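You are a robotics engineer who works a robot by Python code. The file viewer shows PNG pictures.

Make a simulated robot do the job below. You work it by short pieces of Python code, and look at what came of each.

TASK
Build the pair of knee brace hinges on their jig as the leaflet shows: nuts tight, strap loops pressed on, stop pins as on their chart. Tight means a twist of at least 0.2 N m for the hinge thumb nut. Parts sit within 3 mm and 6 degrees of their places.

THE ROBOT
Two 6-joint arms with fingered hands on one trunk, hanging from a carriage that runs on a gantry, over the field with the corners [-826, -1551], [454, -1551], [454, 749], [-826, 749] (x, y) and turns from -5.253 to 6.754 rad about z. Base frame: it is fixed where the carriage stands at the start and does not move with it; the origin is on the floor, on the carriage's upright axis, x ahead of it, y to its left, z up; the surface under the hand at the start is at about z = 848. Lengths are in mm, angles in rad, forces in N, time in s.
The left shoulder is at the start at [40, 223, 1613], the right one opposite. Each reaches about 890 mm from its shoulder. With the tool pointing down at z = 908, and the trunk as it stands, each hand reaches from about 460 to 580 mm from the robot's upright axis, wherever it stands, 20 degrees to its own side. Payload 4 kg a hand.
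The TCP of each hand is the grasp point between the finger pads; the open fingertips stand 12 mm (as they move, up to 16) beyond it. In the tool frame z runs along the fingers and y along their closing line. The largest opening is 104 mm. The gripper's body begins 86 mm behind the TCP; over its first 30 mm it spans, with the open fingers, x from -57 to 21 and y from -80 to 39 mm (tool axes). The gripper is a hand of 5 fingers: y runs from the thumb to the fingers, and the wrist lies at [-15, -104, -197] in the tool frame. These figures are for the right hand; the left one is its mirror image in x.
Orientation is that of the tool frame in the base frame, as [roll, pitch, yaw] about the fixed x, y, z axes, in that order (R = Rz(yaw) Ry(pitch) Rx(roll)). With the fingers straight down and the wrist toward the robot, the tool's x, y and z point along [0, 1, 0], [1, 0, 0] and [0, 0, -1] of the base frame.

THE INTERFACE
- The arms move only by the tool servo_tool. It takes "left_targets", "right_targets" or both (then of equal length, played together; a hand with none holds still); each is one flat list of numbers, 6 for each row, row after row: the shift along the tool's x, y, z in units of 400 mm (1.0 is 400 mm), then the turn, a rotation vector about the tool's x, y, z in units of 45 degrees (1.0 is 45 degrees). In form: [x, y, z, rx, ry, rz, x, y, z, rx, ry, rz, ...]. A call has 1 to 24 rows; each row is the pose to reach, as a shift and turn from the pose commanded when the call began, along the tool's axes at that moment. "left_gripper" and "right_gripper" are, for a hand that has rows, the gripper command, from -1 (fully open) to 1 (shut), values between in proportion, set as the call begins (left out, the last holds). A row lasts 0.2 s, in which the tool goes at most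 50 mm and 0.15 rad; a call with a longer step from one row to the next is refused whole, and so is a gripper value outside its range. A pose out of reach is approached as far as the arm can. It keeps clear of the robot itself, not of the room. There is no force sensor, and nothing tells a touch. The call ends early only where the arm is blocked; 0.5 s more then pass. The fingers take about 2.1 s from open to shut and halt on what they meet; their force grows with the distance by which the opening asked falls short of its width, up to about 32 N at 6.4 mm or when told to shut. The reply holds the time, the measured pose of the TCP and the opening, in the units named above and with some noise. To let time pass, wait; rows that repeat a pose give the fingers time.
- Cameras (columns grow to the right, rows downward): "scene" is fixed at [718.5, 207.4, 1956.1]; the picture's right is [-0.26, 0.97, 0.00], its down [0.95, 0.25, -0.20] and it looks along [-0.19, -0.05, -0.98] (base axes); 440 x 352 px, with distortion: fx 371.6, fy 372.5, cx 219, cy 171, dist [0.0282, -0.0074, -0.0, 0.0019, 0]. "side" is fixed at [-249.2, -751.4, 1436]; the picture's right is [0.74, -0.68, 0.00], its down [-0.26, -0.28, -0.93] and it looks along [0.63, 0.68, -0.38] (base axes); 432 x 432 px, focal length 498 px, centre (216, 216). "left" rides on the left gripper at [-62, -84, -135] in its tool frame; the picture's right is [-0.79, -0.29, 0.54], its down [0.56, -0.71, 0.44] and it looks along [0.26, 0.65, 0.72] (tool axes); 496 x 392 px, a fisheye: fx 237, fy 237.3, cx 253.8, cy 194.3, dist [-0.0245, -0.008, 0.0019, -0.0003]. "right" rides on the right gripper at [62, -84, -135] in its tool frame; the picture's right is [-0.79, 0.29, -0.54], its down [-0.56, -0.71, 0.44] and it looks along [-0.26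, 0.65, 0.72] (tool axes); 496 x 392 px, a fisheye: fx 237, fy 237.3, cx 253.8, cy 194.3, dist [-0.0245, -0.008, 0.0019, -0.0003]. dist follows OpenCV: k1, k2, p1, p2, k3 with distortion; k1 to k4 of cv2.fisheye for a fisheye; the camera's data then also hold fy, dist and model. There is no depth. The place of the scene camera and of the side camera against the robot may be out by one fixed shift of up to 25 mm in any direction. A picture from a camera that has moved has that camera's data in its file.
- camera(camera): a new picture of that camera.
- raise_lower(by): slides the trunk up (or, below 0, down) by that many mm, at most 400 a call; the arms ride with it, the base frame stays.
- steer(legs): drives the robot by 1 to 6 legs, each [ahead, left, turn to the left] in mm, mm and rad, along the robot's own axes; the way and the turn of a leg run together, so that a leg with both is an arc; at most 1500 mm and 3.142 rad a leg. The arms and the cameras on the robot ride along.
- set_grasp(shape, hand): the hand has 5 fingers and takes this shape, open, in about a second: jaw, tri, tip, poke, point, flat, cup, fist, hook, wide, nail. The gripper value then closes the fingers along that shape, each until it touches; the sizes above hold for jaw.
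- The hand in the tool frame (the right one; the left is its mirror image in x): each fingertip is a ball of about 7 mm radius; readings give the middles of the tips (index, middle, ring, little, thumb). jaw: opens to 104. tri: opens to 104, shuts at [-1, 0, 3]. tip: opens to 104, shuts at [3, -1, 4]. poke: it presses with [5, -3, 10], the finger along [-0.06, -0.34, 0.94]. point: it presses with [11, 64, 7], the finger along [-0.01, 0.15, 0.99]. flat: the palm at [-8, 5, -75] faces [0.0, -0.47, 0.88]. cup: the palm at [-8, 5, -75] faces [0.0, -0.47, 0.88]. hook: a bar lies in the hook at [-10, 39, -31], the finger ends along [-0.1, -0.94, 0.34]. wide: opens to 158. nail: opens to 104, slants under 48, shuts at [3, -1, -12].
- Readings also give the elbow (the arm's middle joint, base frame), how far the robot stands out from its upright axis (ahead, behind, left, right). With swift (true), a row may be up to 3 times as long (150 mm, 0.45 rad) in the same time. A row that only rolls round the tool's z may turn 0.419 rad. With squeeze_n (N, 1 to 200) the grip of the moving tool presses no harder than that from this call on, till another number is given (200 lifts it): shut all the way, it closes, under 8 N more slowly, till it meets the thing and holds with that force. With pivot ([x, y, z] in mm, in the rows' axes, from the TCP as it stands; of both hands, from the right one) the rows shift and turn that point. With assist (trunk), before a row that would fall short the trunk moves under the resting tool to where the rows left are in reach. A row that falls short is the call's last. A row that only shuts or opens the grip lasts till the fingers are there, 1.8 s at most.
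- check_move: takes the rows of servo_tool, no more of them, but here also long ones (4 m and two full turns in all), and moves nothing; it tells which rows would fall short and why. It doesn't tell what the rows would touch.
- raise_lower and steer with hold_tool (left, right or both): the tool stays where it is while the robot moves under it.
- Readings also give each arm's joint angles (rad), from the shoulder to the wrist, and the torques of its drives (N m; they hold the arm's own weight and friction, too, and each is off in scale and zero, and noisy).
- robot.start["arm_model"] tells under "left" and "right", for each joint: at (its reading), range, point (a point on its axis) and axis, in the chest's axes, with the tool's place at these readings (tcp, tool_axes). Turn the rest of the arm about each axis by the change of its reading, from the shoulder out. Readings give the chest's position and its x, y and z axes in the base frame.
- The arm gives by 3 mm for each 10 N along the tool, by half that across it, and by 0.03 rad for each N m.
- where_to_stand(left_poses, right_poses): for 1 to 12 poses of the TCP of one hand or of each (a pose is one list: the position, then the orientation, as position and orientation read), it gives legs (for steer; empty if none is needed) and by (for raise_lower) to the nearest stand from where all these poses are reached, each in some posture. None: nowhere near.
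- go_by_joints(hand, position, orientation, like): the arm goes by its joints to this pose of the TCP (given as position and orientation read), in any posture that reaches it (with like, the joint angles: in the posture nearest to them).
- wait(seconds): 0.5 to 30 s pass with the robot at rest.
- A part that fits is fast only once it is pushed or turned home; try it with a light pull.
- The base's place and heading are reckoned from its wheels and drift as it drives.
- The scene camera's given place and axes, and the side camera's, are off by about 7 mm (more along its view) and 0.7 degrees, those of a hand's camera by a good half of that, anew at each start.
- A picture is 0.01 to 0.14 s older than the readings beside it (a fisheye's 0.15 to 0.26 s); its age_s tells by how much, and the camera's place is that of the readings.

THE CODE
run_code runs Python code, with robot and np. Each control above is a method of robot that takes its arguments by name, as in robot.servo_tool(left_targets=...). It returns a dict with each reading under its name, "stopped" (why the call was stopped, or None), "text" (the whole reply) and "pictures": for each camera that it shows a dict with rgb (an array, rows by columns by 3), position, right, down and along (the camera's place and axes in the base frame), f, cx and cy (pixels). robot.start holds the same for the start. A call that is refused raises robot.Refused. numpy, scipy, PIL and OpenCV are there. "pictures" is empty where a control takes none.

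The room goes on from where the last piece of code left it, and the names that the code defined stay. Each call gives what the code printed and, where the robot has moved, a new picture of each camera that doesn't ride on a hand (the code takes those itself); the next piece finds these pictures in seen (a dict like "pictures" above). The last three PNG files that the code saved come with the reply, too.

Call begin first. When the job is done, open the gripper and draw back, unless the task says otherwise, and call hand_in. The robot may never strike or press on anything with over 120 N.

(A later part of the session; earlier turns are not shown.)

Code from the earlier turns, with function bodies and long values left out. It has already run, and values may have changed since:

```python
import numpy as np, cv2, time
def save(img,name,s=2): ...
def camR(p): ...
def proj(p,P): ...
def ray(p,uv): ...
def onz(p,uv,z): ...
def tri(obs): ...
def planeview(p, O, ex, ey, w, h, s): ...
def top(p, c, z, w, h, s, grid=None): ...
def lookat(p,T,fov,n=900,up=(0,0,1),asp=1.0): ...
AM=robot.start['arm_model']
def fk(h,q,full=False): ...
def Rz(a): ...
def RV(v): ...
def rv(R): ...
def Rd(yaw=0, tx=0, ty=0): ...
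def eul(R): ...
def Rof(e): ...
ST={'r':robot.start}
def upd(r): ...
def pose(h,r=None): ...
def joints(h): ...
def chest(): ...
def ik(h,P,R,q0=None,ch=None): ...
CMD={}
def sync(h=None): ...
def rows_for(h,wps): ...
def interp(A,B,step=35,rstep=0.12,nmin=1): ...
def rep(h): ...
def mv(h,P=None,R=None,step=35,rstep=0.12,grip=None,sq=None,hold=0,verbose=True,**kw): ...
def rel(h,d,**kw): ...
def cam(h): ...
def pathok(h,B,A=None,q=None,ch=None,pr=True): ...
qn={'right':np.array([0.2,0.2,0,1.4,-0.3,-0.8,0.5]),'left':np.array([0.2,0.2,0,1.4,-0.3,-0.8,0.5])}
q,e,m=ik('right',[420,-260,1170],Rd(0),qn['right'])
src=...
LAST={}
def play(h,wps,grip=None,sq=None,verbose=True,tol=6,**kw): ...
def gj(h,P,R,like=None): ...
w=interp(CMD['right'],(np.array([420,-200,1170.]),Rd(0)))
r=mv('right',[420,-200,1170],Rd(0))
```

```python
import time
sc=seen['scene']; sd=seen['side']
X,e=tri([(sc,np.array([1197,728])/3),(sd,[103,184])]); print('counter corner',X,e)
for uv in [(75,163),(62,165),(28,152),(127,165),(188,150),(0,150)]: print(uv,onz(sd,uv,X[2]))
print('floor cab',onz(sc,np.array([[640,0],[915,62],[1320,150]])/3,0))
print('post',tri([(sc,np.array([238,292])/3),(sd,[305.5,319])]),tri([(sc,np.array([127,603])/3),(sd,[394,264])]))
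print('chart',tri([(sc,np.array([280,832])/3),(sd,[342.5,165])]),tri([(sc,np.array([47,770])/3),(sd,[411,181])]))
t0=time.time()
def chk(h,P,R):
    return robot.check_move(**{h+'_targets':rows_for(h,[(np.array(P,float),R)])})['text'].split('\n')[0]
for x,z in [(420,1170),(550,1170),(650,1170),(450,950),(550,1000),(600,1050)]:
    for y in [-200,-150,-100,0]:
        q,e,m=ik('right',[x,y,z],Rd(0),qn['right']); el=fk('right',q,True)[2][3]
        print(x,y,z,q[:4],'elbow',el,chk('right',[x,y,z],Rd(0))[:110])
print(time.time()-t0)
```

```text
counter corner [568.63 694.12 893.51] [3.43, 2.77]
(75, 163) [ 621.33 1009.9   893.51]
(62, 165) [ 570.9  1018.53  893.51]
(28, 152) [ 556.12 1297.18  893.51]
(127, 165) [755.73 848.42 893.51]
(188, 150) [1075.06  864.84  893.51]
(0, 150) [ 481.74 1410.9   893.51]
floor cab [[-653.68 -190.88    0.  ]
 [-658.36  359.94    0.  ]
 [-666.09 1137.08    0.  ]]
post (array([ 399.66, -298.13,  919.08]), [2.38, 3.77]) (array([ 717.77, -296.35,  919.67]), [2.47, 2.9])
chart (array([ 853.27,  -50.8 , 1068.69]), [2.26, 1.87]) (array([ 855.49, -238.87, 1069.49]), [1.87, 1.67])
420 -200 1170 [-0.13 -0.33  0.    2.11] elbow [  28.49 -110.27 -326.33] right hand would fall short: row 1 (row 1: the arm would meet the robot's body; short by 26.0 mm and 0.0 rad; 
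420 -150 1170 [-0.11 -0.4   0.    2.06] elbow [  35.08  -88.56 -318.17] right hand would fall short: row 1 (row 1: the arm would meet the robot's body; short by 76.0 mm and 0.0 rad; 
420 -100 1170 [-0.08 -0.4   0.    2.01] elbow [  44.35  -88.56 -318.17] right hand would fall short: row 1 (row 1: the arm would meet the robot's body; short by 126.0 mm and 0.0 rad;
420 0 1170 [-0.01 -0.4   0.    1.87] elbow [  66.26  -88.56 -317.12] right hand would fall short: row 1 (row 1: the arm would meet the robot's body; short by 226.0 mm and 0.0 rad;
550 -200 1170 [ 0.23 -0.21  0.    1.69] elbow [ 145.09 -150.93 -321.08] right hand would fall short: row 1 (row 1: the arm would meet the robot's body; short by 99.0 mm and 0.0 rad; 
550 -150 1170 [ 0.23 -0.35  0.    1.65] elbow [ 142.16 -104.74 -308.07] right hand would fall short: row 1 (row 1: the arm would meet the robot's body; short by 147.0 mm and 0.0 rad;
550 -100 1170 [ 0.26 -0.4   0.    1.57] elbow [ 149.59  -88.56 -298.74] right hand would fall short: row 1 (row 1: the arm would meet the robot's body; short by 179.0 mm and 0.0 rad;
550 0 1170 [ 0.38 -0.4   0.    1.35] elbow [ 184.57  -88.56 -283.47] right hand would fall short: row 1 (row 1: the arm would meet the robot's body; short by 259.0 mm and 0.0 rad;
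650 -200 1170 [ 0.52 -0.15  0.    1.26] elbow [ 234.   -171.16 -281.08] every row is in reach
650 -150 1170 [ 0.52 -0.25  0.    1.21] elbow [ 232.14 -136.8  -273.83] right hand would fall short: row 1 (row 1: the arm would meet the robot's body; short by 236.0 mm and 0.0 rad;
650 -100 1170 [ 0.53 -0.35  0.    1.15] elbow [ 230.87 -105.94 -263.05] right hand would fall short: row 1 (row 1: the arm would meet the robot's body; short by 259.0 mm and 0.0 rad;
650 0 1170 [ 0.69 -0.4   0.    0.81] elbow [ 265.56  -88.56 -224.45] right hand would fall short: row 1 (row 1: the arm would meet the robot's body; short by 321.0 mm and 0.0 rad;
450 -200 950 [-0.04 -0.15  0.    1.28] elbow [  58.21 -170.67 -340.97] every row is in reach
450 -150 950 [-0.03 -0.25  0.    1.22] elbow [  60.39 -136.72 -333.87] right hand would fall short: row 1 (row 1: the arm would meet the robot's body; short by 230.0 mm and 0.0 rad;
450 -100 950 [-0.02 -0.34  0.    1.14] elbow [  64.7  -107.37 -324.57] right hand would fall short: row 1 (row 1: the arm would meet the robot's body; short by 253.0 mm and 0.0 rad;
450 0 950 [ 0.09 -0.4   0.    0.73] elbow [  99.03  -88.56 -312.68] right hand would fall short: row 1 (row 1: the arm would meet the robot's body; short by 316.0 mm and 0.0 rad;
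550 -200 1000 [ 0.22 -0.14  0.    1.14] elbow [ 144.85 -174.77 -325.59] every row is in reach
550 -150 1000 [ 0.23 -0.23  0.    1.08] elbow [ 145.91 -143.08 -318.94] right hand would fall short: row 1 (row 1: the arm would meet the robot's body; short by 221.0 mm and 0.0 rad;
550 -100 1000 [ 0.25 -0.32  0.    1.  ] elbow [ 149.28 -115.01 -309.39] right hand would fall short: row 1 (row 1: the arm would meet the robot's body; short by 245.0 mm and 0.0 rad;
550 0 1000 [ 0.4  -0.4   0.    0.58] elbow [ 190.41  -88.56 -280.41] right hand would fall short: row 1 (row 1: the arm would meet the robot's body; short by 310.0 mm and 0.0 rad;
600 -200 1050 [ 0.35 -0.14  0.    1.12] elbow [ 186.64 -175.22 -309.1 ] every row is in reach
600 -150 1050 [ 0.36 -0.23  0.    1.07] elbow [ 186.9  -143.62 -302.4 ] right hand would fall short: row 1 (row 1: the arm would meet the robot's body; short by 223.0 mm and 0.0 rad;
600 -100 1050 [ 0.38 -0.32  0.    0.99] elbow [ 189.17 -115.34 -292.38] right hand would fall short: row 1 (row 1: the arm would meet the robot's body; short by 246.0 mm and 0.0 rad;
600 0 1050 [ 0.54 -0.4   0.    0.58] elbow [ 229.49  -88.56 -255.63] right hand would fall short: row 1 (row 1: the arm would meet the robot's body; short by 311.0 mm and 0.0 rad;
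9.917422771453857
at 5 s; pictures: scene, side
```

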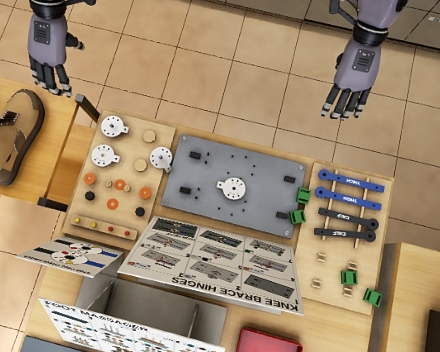

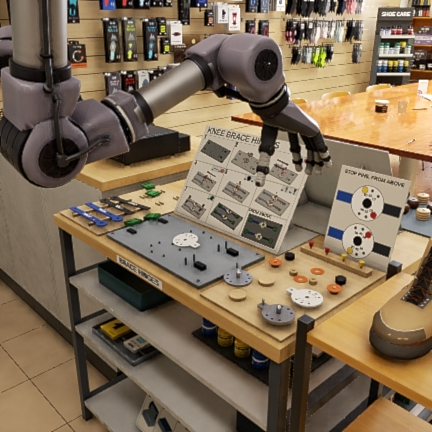

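```python
src = r'''
for h in AM: AM[h]['range'][1][0]=-0.15
def drive(legs,**kw):
    r=upd(robot.steer(legs=legs,**kw)); sync(); print('drive',r['stopped'],r['robot x, y, heading'],r['chest position'])
    extra=[ln for ln in r['text'].split('\n') if not ln.startswith(('time','left_','right_','trunk travel','robot x','stands out','chest'))]
    if extra: print(extra)
    return r
def lift(by,**kw):
    r=upd(robot.raise_lower(by=by,**kw)); sync(); print('lift',r['stopped'],r['chest position']); return r
def shape(h,s):
    r=upd(robot.set_grasp(shape=s,hand=h)); print(h,s,r[h+'_width'],r[h+'_fingertips']); return r
def grip(h,g,sq=None,n=1):
    r=play(h,[CMD[h]]*n,grip=g,sq=sq,verbose=False); print(h,'w',r[h+'_width'],'tips',r[h+'_fingertips']); return r
'''
open('/workdir/lib3.py','w').write(src); exec(src)
mv('right',[450,-260,1170],Rd(0))
drive([[0,380,0]]); lift(-80)
shape('right','fist')
p=cam('right'); save(p['rgb'],'a.png')
grip('right',1)
p=cam('right'); save(p['rgb'],'b.png'); print(ST['r']['text'])
```

```text
TEXT: ["right joints allow a turn about the tool's z of: [0.349, -1.745]"]
right at [ 448.5 -259.9 1168.7] dev [-1.5  0.1 -1.3] rotdev(deg) [ 0.34  0.66 -0.04] w 103.8 t 5.9
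drive None [-0.7, 374.3, -0.008] [0.6, 378.9, 1612.4]
lift None [0.1, 379.0, 1533.0]
right fist 0.1 [[5.8, -6.2, -52.6], [-10.3, -8.4, -51.7], [-26.7, -10.1, -59.5], [-42.6, -12.0, -62.3], [22.9, 20.1, -21.0]]
TEXT: ["right joints allow a turn about the tool's z of: [0.349, -1.745]"]
right w 0.1 tips [[7.4, -5.7, -55.5], [-9.9, -7.5, -58.4], [-26.1, -8.8, -61.0], [-42.0, -12.0, -66.6], [20.6, 17.4, -19.0]]
time: 12.2
left_position: [323.1, 742.4, 1088.0]
left_orientation: [3.141, 0.0, 1.561]
left_width: 103.5
left_shape: jaw
left_fingertips: [[-11.1, 58.3, 2.8], [10.4, 58.5, 4.3], [30.8, 59.0, -0.5], [55.5, 55.6, -18.0], [0.2, -58.9, 2.1]]
left_joint angles: [-0.663, 0.716, 0.0, 2.299, 0.213, -0.937, 0.571]
left_joint torques: [1.21, 7.09, -0.08, 8.75, -1.53, 0.57, -0.09]
left_elbow: [-92.7, 826.7, 1310.3]
right_position: [448.9, 112.3, 1089.3]
right_orientation: [-3.135, -0.003, 1.56]
right_width: 0.1
right_shape: fist
right_fingertips: [[7.4, -5.7, -55.5], [-9.9, -7.5, -58.4], [-26.1, -8.8, -61.0], [-42.0, -12.0, -66.6], [20.6, 17.4, -19.0]]
right_joint angles: [-0.047, -0.04, 0.0, 2.047, -0.03, -1.36, -0.016]
right_joint torques: [7.74, 1.34, -0.92, 6.93, -0.93, 0.5, 0.26]
right_elbow: [52.6, 170.9, 1187.8]
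right joints allow a turn about the tool's z of: [0.349, -1.745]
trunk travel left (down, up): [-706.0, 94.0]
robot x, y, heading: [2.2, 378.7, -0.006]
stands out: [493.0, 169.0, 528.0, 323.0]
chest position: [0.1, 379.0, 1533.0]
chest axes: [[1.0, -0.0081, 0.0], [0.0081, 1.0, 0.0], [0.0, 0.0, 1.0]]
at 12 s; pictures: scene, side, a.png, b.png
```

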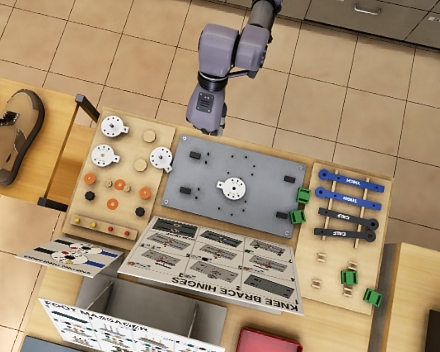

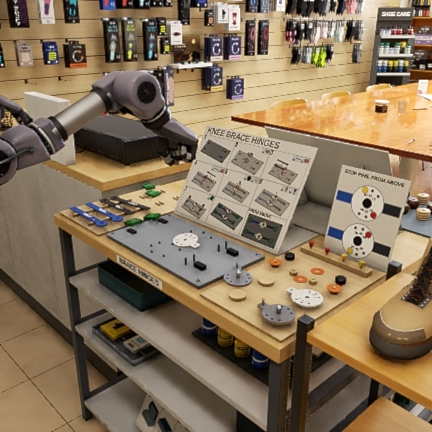

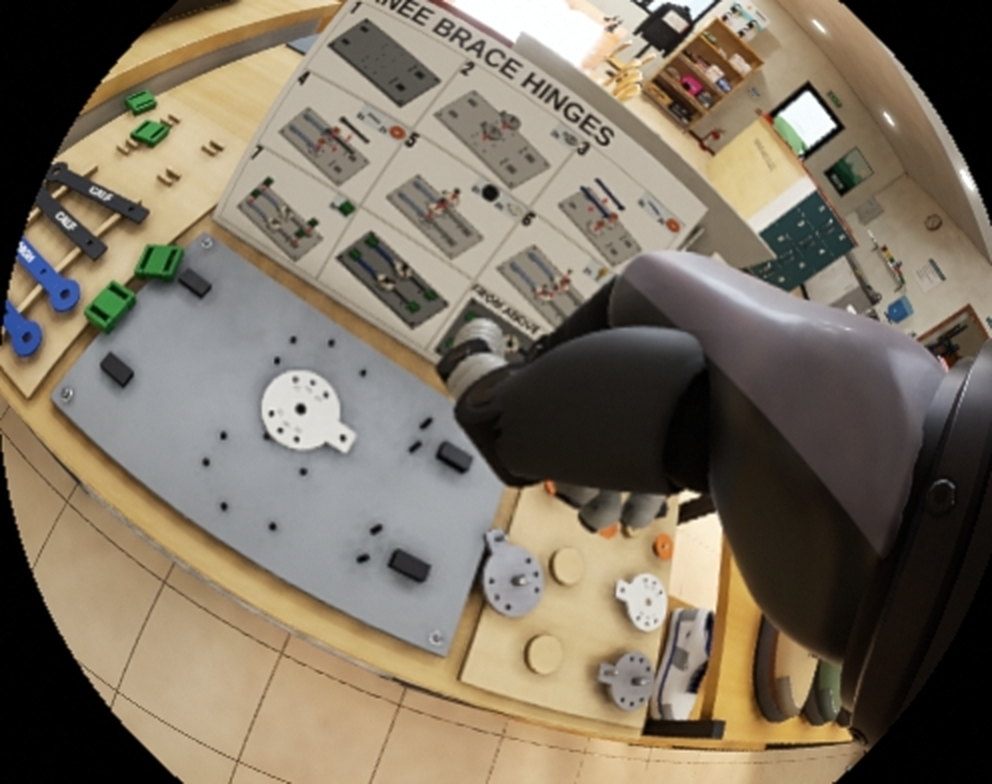

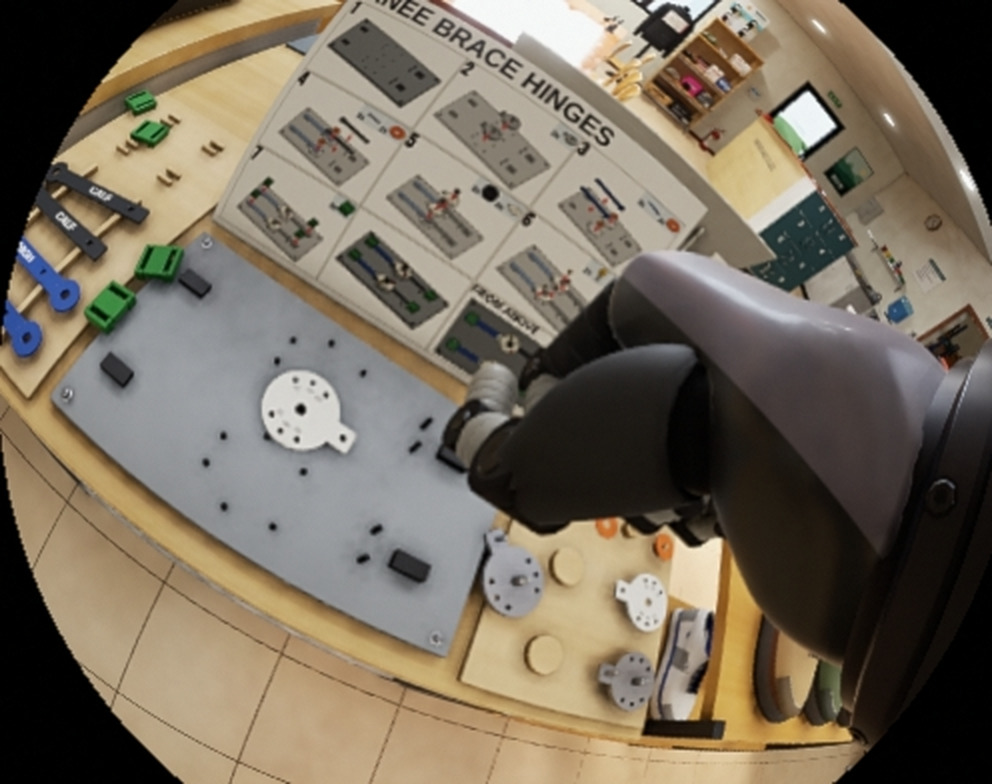

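```python
src = r'''
CAMT={'right':(np.array([62,-84,-135.]),None),'left':(np.array([-62,-84,-135.]),None)}
def camtool(h):
    sg=1 if h=='right' else -1
    Rc=np.array([[-0.7879,0.2897,-0.5433],[-0.5593,-0.7058,0.4349],[-0.2574,0.6465,0.7182]])
    if h=='left': Rc=Rc*np.array([[1,-1,-1],[-1,1,1],[-1,1,1]])
    return np.array([62*sg,-84,-135.]),Rc
def vcam(h,P,R):
    t,Rc=camtool(h); A=Rc@R.T
    return dict(position=P+R@t,right=A[0],down=A[1],along=A[2],f=237.,fy=237.3,cx=253.8,cy=194.3,dist=[-0.0245,-0.008,0.0019,-0.0003],model='fisheye')
'''
open('/workdir/lib4.py','w').write(src); exec(src)
LO=np.array([742,207,975.]); LU=np.array([0.5,0,0.866]); LN=np.array([-0.866,0,0.5]); LX=np.array([0,-1,0.])
save(planeview(p,LO,LX,-LU,480,340,2),'a.png',1)
fist=np.array([[x,y,z] for x in(-58,28) for y in(-52,41) for z in(-129,-60,-12)]+[[62+a,-84+b,-135+c] for a in(-25,25) for b in(-25,25) for c in(-25,25)]+[[-15+a,-104+b,-197+c] for a in(-50,50) for b in(-50,50) for c in(-50,50)],float)
mask=np.zeros((392,496),np.uint8); cv2.circle(mask,(254,194),240,1,-1); mask[:12]=0; mask[-12:]=0
cv2.fillPoly(mask,[(np.array([[430,440],[470,350],[640,235],[720,245],[992,330],[992,784],[700,784],[690,560],[500,550]])/2).astype(np.int32)],0)
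def planview(T,w,hh,N=30000,clr=32,seed=0,O=LO):
    rng=np.random.default_rng(seed); C=np.array([T+a*w/2*LX+b*hh/2*LU for a in(-1,0,1) for b in(-1,0,1)]); out=[]
    for i in range(N):
        ya,tx,ty=rng.uniform(-25,25),rng.uniform(-35,5),rng.uniform(-25,25); R=Rd(ya,tx,ty)
        cp=T+LN*rng.uniform(110,200)+LX*rng.uniform(-50,50)+LU*rng.uniform(-30,90); P=cp-R@camtool('right')[0]
        W=P+fist@R.T
        if ((W-O)@LN).min()<clr or W[:,2].min()<905: continue
        uv=proj(vcam('right',P,R),C).round().astype(int)
        if uv.min()<0 or uv[:,0].max()>495 or uv[:,1].max()>391 or not mask[uv[:,1],uv[:,0]].all(): continue
        out.append((cv2.contourArea(uv[[0,2,8,6]].astype(np.float32))**0.5/(w*hh)**0.5,P,R,(ya,tx,ty)))
    out.sort(key=lambda o:-o[0]); return out
for v in [85,0,-90]:
    o=planview(LO+LU*v,135,90,N=12000)
    for k in o[:3]: print(v,k[0],k[1],np.array(k[3]))
```

```text
85 1.2812513173736075 [ 738.59  114.92 1087.69] [-13.32 -27.78 -21.59]
85 1.252339374716383 [ 707.56  110.56 1048.04] [-24.43 -21.09 -10.16]
85 1.2488348479147493 [ 717.96  119.58 1053.32] [-15.63 -26.4  -18.39]
0 1.2812513173736075 [ 696.09  114.92 1014.08] [-13.32 -27.78 -21.59]
0 1.252339374716383 [665.06 110.56 974.43] [-24.43 -21.09 -10.16]
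0 1.2488348479147493 [675.46 119.58 979.71] [-15.63 -26.4  -18.39]
-90 1.2812513173736075 [651.09 114.92 936.14] [-13.32 -27.78 -21.59]
-90 1.2406357058913429 [636.36 105.07 939.48] [-18.76 -10.03 -23.94]
-90 1.2332832822676987 [641.6  121.11 926.21] [-10.71 -20.44 -22.88]
at 12 s; pictures: a.png
```

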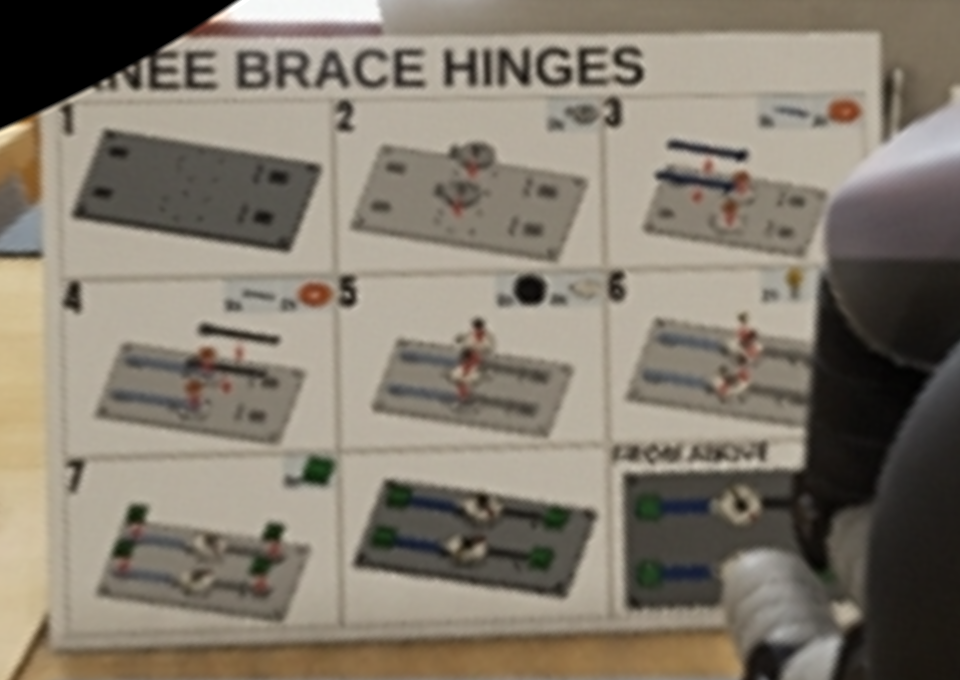

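```python
drive([[60,0,0.45]]); lift(-60)
print(pose('right'),pose('left')[0])
def optview(T,w,hh,clr=32,O=LO,x0=None):
    from scipy.optimize import differential_evolution as de
    C=np.array([T+a*w/2*LX+b*hh/2*LU for a in(-1,0,1) for b in(-1,0,1)])
    dm=cv2.distanceTransform(mask,cv2.DIST_L2,3)-cv2.distanceTransform(1-mask,cv2.DIST_L2,3)
    def mk(x):
        R=Rd(*x[:3]); cp=T+LN*x[3]+LX*x[4]+LU*x[5]; return cp-R@camtool('right')[0],R
    def f(x):
        P,R=mk(x); W=P+fist@R.T; pen=max(0,clr-((W-O)@LN).min())+max(0,900-W[:,2].min())
        uv=proj(vcam('right',P,R),C); u=np.clip(uv,0,[495,391]); pen+=np.abs(uv-u).sum(); u=u.astype(int)
        pen+=np.maximum(0,2-dm[u[:,1],u[:,0]]).sum()
        return pen*0.05-min(np.linalg.norm(uv[1]-uv[7])/w,np.linalg.norm(uv[3]-uv[5])/hh)
    s=de(f,[(-35,25),(-40,10),(-40,25),(70,200),(-60,60),(-40,90)],seed=1,maxiter=60,popsize=15,polish=False)
    return s.x,-s.fun,mk(s.x)
x,scv,(P,R)=optview(LO,100,75); print(x,scv,P,P-LO); VOFF=P-LO; VR=R
for v in [85,0,-85]:
  for u in [-135,0,135]:
    T=LO+LU*v+LX*u; W=T+VOFF+fist@VR.T; print(u,v,T+VOFF,W[:,2].min(),ik('right',T+VOFF,VR))
```

```text
drive None [63.5, 391.3, 0.423] [61.9, 390.6, 1533.4]
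lift None [61.9, 391.6, 1472.8]
(array([ 578. ,  338.1, 1030.6]), array([[-0.41,  0.91, -0.01],
       [ 0.91,  0.41, -0.  ],
       [ 0.  , -0.01, -1.  ]])) [ 200.3  855.7 1027.2]
[-12.3  -39.74 -29.17 141.52 -39.27 -34.72] 1.4312282904769784 [ 694.39  103.38 1001.98] [ -47.61 -103.62   26.98]
-135 85 [ 736.89  238.38 1075.59] 1039.9150567089275 (array([ 0.19,  0.01,  0.  ,  1.3 , -1.43, -1.04,  1.19]), 7.284591502294827e-13, 0.15835812880158165)
0 85 [ 736.89  103.38 1075.59] 1039.9150567089275 (array([ 0.03,  0.31,  0.  ,  1.43, -1.15, -0.99,  1.21]), 1.3829818288935437e-12, 0.46047143932018686)
135 85 [ 736.89  -31.62 1075.59] 1039.9150567089275 (array([-0.15,  0.65,  0.  ,  1.4 , -0.93, -0.92,  1.43]), 2.0353681991984595e-13, 0.7956180436502901)
-135 0 [ 694.39  238.38 1001.98] 966.3050567089276 (array([ 0.09, -0.01,  0.  ,  1.18, -1.58, -1.03,  1.44]), 4.3497669415806297e-13, 0.13841007515996945)
0 0 [ 694.39  103.38 1001.98] 966.3050567089276 (array([-0.07,  0.26,  0.  ,  1.31, -1.33, -0.96,  1.47]), 2.6115292458822645e-13, 0.4135447072271534)
135 0 [ 694.39  -31.62 1001.98] 966.3050567089276 (array([-0.21,  0.56,  0.  ,  1.26, -1.16, -0.87,  1.67]), 1.666191684579912e-13, 0.7077064483708638)
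-135 -85 [651.89 238.38 928.37] 892.6950567089276 (array([ 0.05, -0.03,  0.  ,  0.99, -1.74, -1.06,  1.72]), 6.262392167337847e-13, 0.12343708617438445)
0 -85 [651.89 103.38 928.37] 892.6950567089276 (array([-0.11,  0.22,  0.  ,  1.11, -1.54, -0.95,  1.76]), 2.4768255915392485e-12, 0.36824566794491764)
135 -85 [651.89 -31.62 928.37] 892.6950567089276 (array([-0.22,  0.47,  0.  ,  1.05, -1.42, -0.85,  1.96]), 1.0327941794613563e-12, 0.623058883274778)
at 15 s; pictures: scene, side
```

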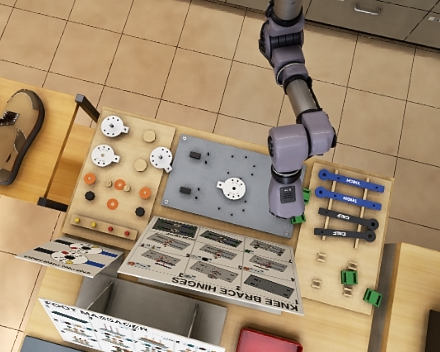

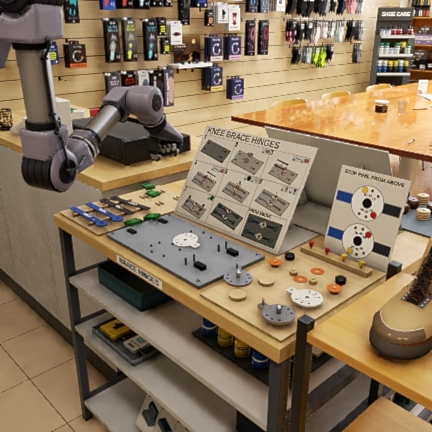

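```python
PAN={}
def panel(k,u,v,dz=0):
    T=LO+LU*v+LX*u
    mv('right',T+VOFF+np.array([0,0,dz]),VR,verbose=False); robot.wait(seconds=0.5)
    ps=[cam('right') for i in range(3)]; p=dict(ps[0]); p['rgb']=np.mean([q['rgb'] for q in ps],0).astype(np.uint8); PAN[k]=p
    return planeview(p,T,LX,-LU,150,105,7)
mv('right',[600,200,1060],VR)
ims=[panel(k,u,82) for k,u in [(1,-135),(2,0),(3,135)]]
save(ims[0],'a.png',1); save(ims[1],'b.png',1); save(ims[2],'c.png',1)
```

```text
TEXT: ["right joints allow a turn about the tool's z of: [1.745, -2.618]"]
right at [ 599.6  202.6 1060. ] dev [-0.4  2.6  0. ] rotdev(deg) [-0.03  0.16  0.22] w 0.1 t 17.9
TEXT: ["right joints allow a turn about the tool's z of: [1.745, -4.014]"]
TEXT: ["right joints allow a turn about the tool's z of: [2.094, -3.84]"]
TEXT: ["right joints allow a turn about the tool's z of: [2.094, -3.665]"]
at 23 s; pictures: scene, side, a.png, b.png, c.png
```

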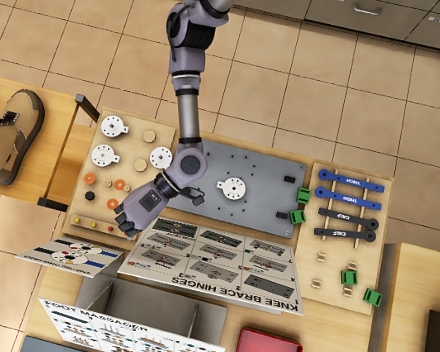

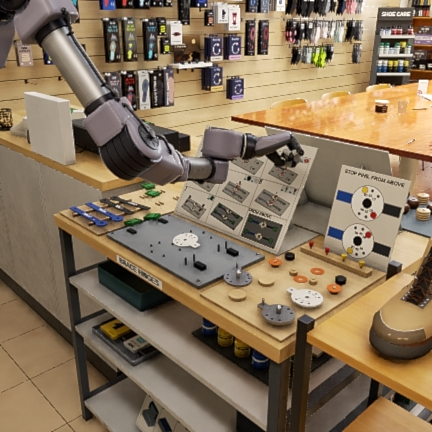

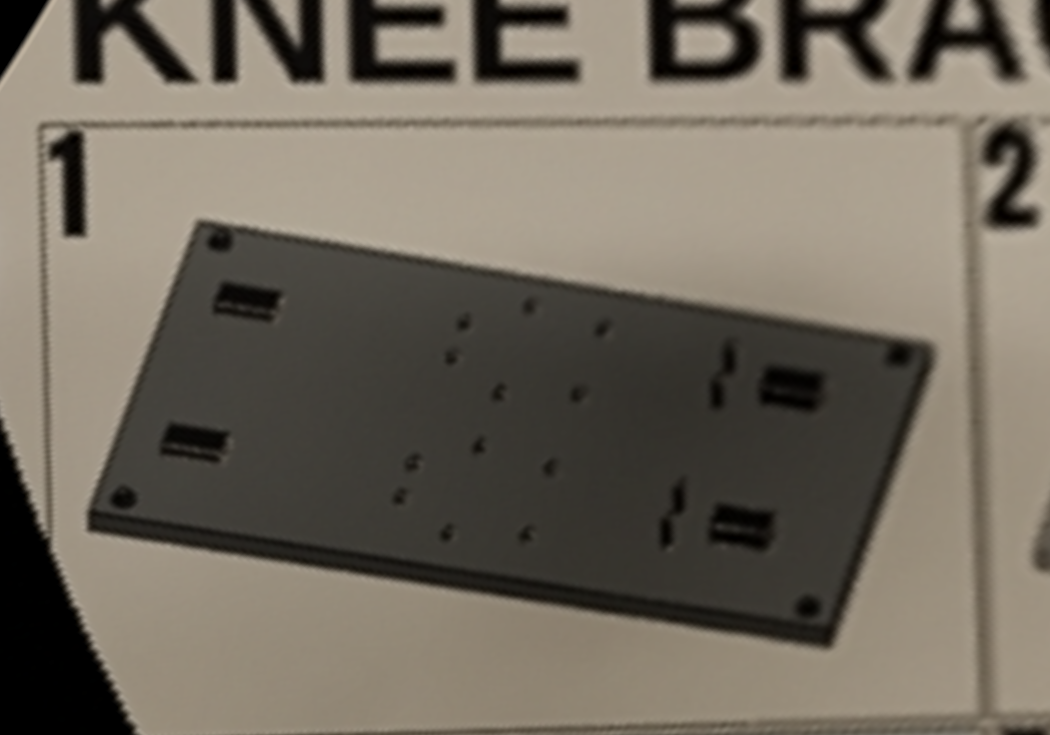

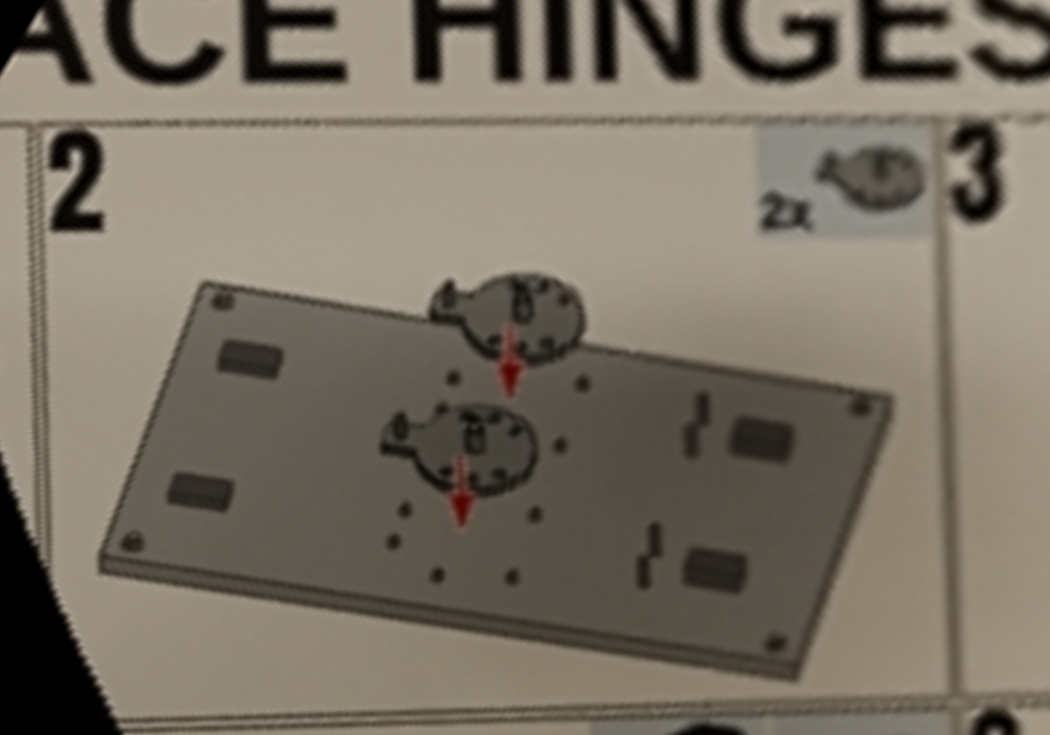

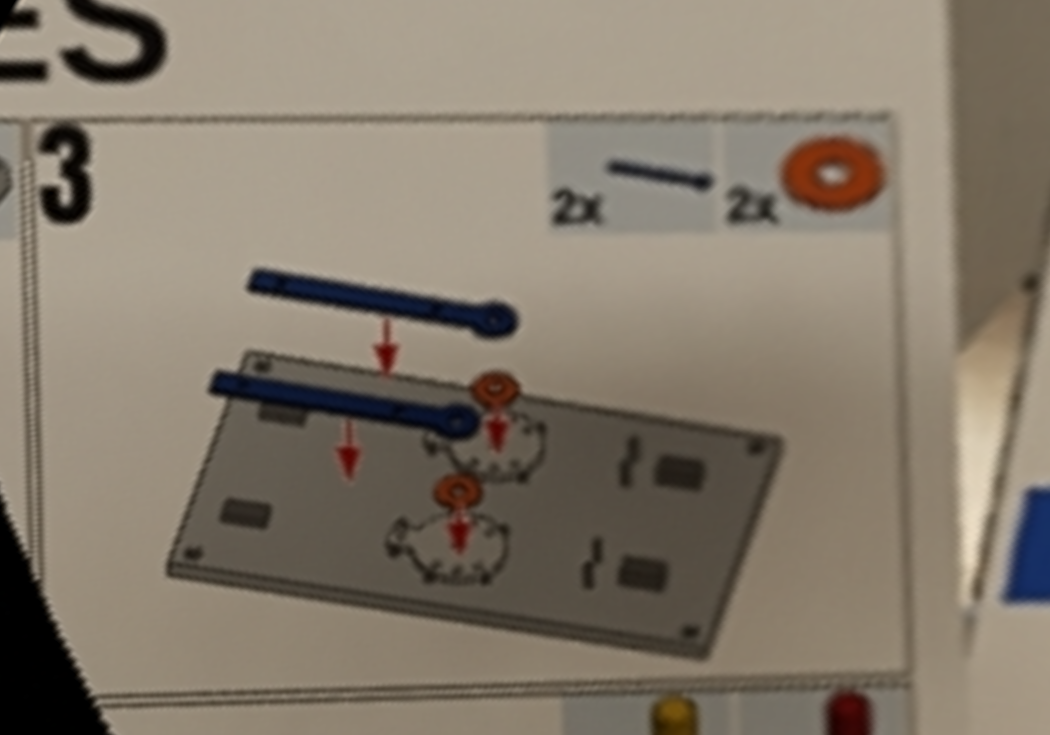

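```python
exec(open('/workdir/lib2.py').read().replace("'stands out','chest'","'stands out','chest','right joints allow','left joints allow'"))
def armpts(h,P,R):
    q,e,m=ik(h,P,R); c,C=chest(); return fk(h,q,True)[2][3:]@C.T+c
for v in [-5,-90]: print(armpts('right',LO+LU*v+VOFF,VR))
ims=[panel(k,u,-5) for k,u in [(6,135),(5,0),(4,-135)]]
save(ims[2],'a.png',1); save(ims[1],'b.png',1); save(ims[0],'c.png',1)
```

```text
[[ 232.96  126.88 1139.03]
 [ 314.46  147.9  1078.99]
 [ 518.92  226.1  1068.88]
 [ 563.15  194.53 1060.55]]
[[ 214.63  135.14 1135.37]
 [ 281.19  148.31 1057.38]
 [ 476.43  226.1   995.27]
 [ 520.66  194.53  986.94]]
at 29 s; pictures: scene, side, a.png, b.png, c.png
```

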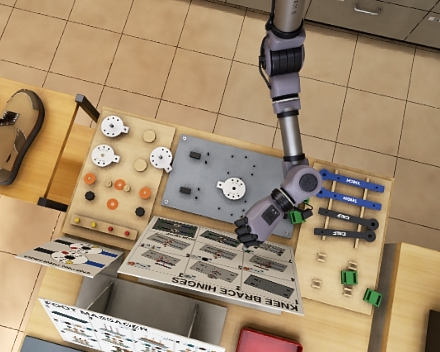

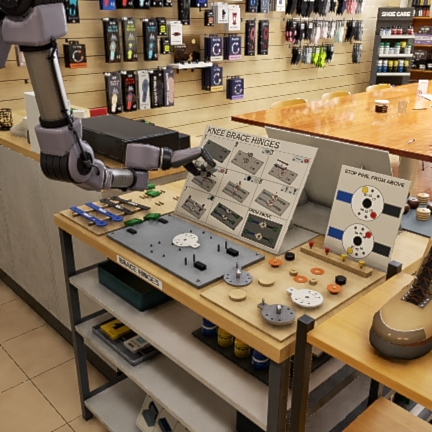

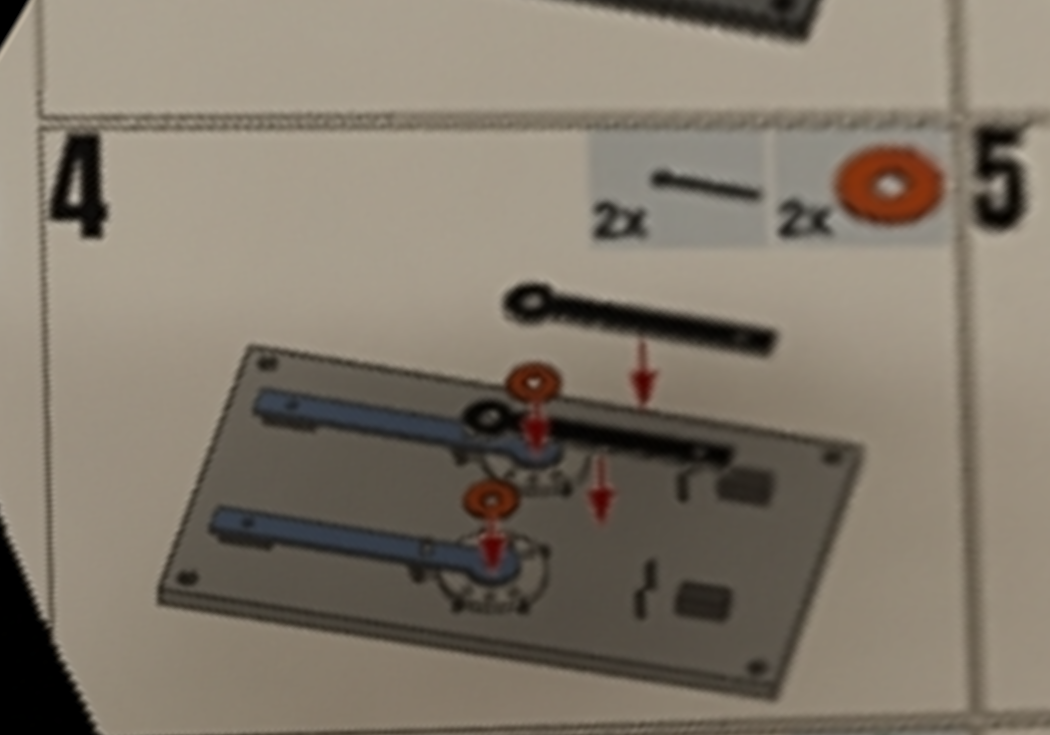

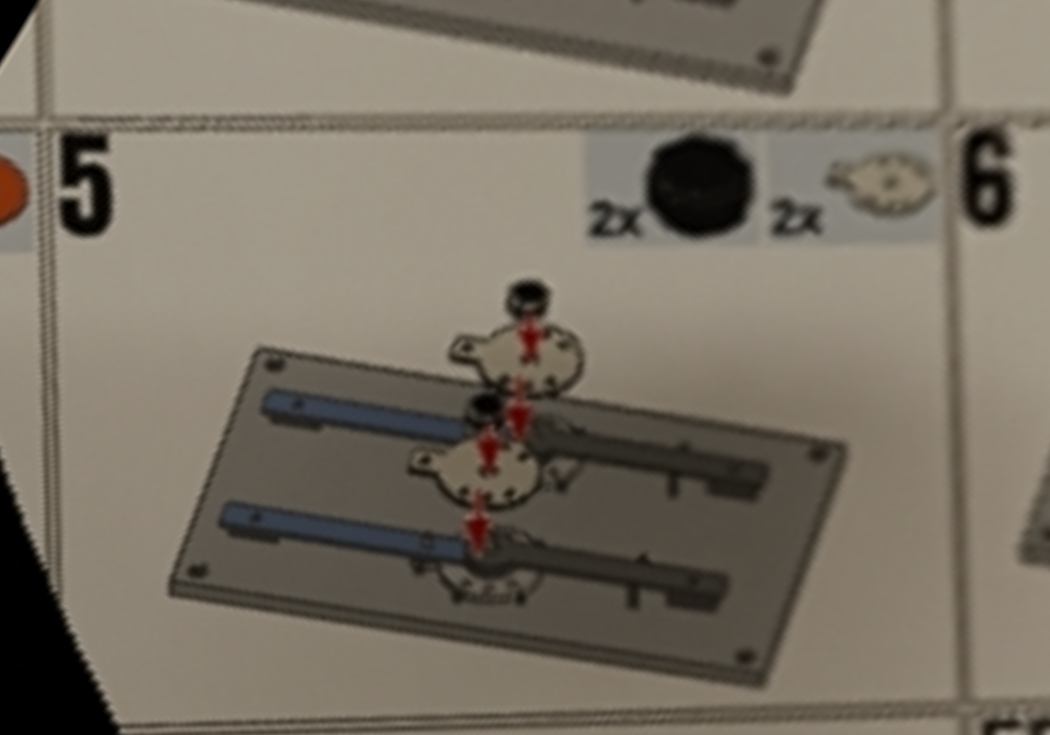

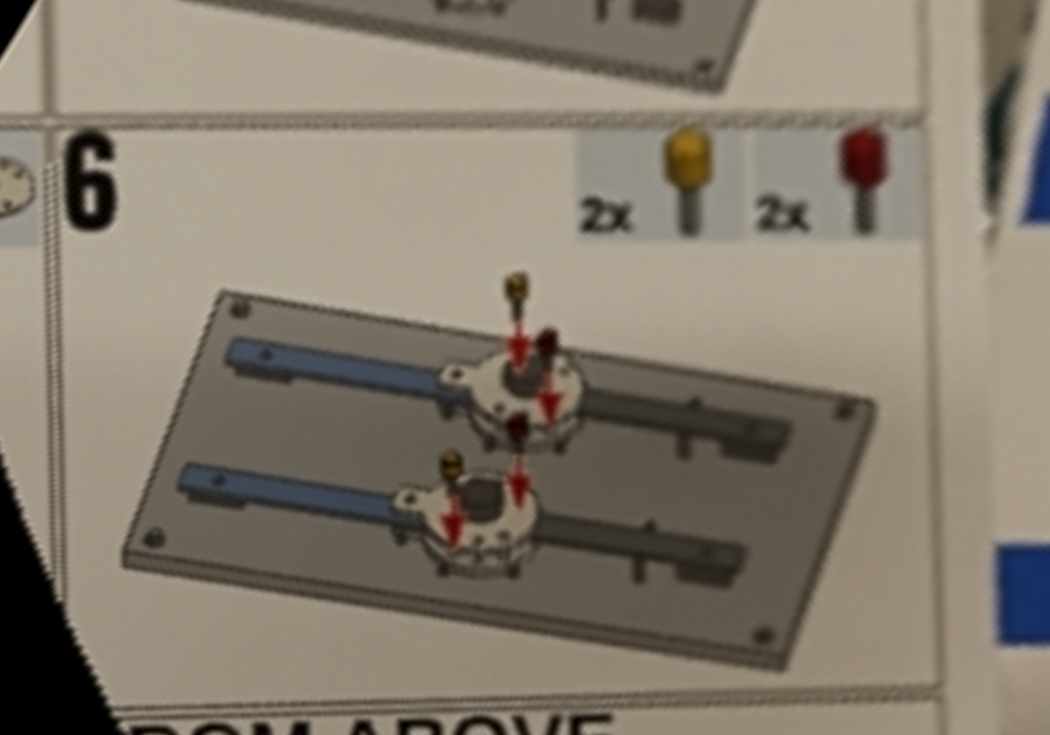

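```python
ims=[panel(k,u,-92,12) for k,u in [(7,-135),(8,0),(9,135)]]
save(ims[0],'a.png',1); save(ims[1],'b.png',1); save(ims[2],'c.png',1)
```

```text
at 34 s; pictures: scene, side, a.png, b.png, c.png
```

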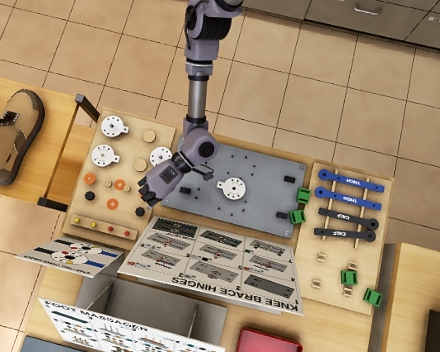

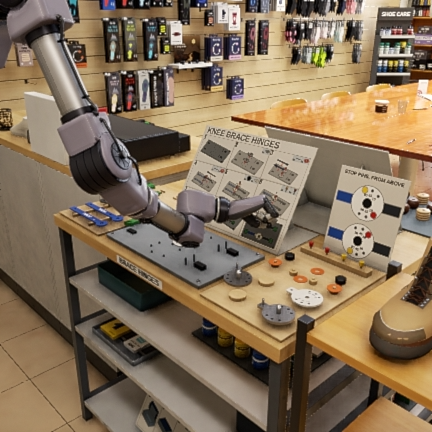

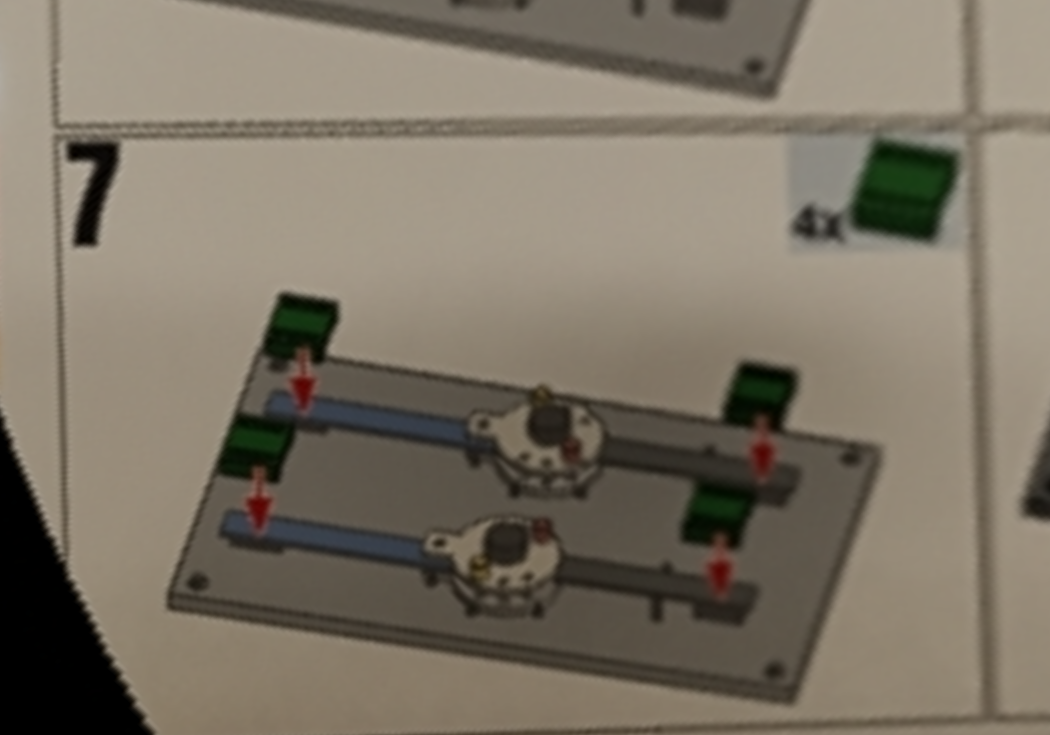

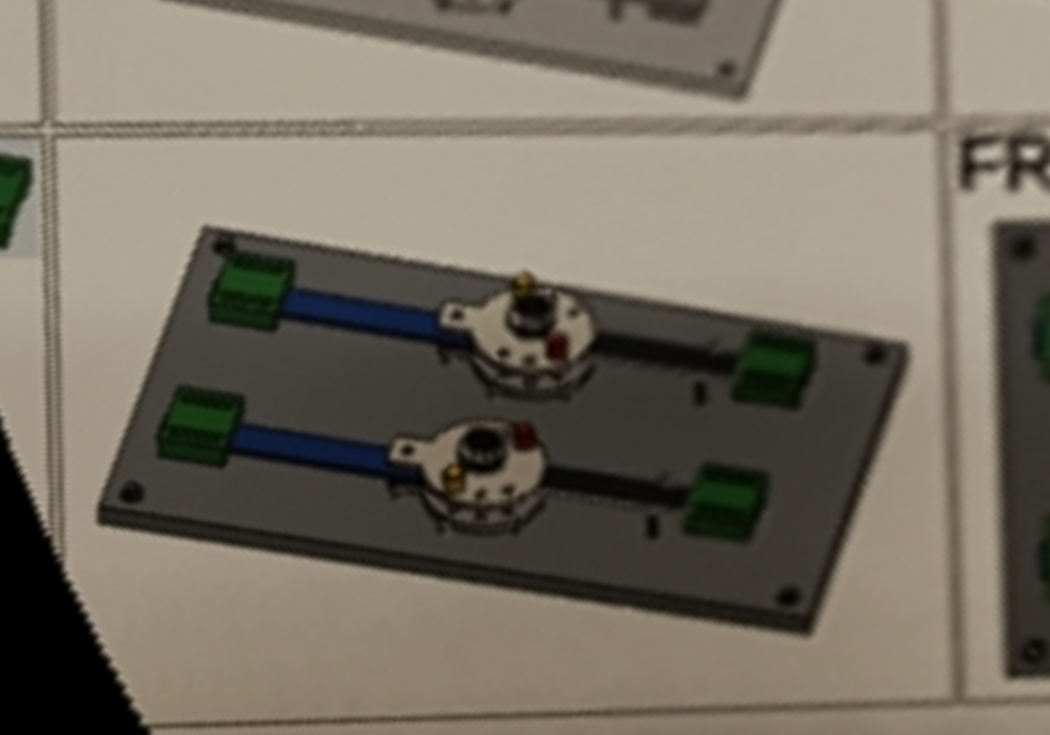

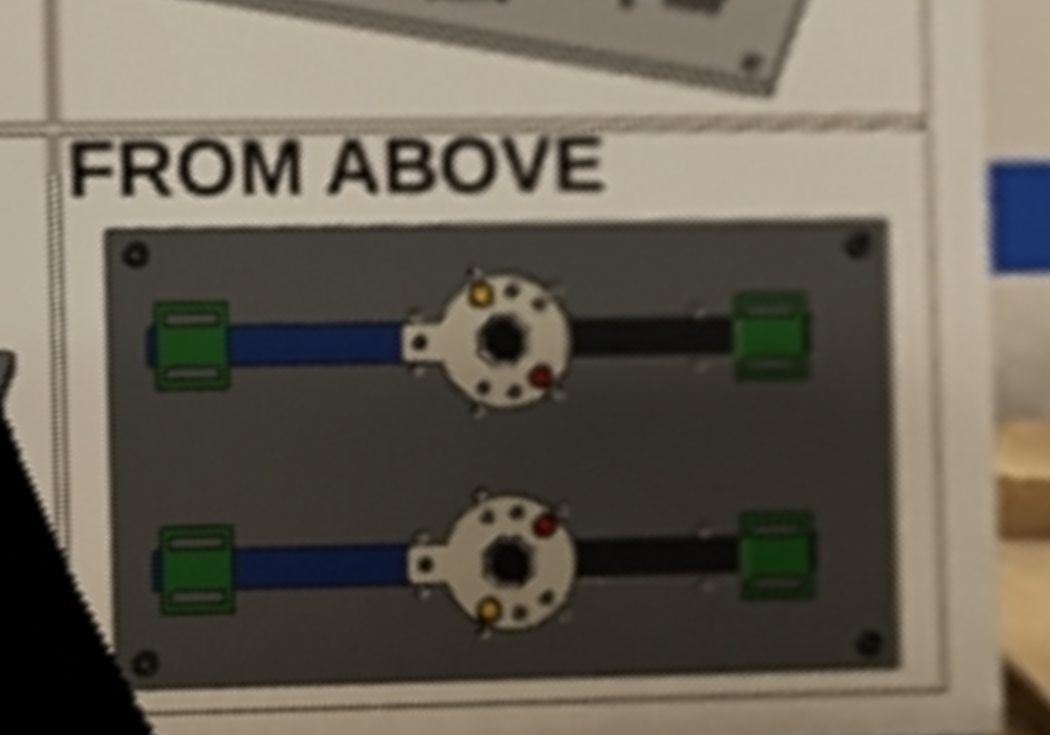

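```python
mv('right',[620,-40,1000],VR)
ok,q=pathok('right',(np.array([690,-190,1010.]),VR))
if ok: mv('right',[690,-190,1010],VR)
def cam3(h,n=3):
    ps=[cam(h) for i in range(n)]; p=dict(ps[0]); p['rgb']=np.mean([q['rgb'] for q in ps],0).round().astype(np.uint8)
    for k in ['position','right','down','along']: p[k]=np.mean([q[k] for q in ps],0)
    p['spread']=np.std([q['position'] for q in ps],0); return p
robot.wait(seconds=0.5)
p=cam3('right'); print(p['spread']); save(p['rgb'],'a.png')
save(planeview(p,[822,-145,960],LX,[-0.27,0,-0.96],240,270,4),'b.png',1)
```

```text
right at [620.1 -40.6 998.2] dev [ 0.1 -0.6 -1.8] rotdev(deg) [0.06 0.29 0.21] w 0.1 t 35.2
path right err 0.0 margin 0.70 jump 0.13 [-0.33  0.84  0.    0.98 -1.19 -0.68  2.12]
right at [ 689.1 -188.  1008.2] dev [-0.9  2.  -1.8] rotdev(deg) [0.02 0.13 0.11] w 0.1 t 37.4
[0. 0. 0.]
at 38 s; pictures: scene, side, a.png, b.png
```

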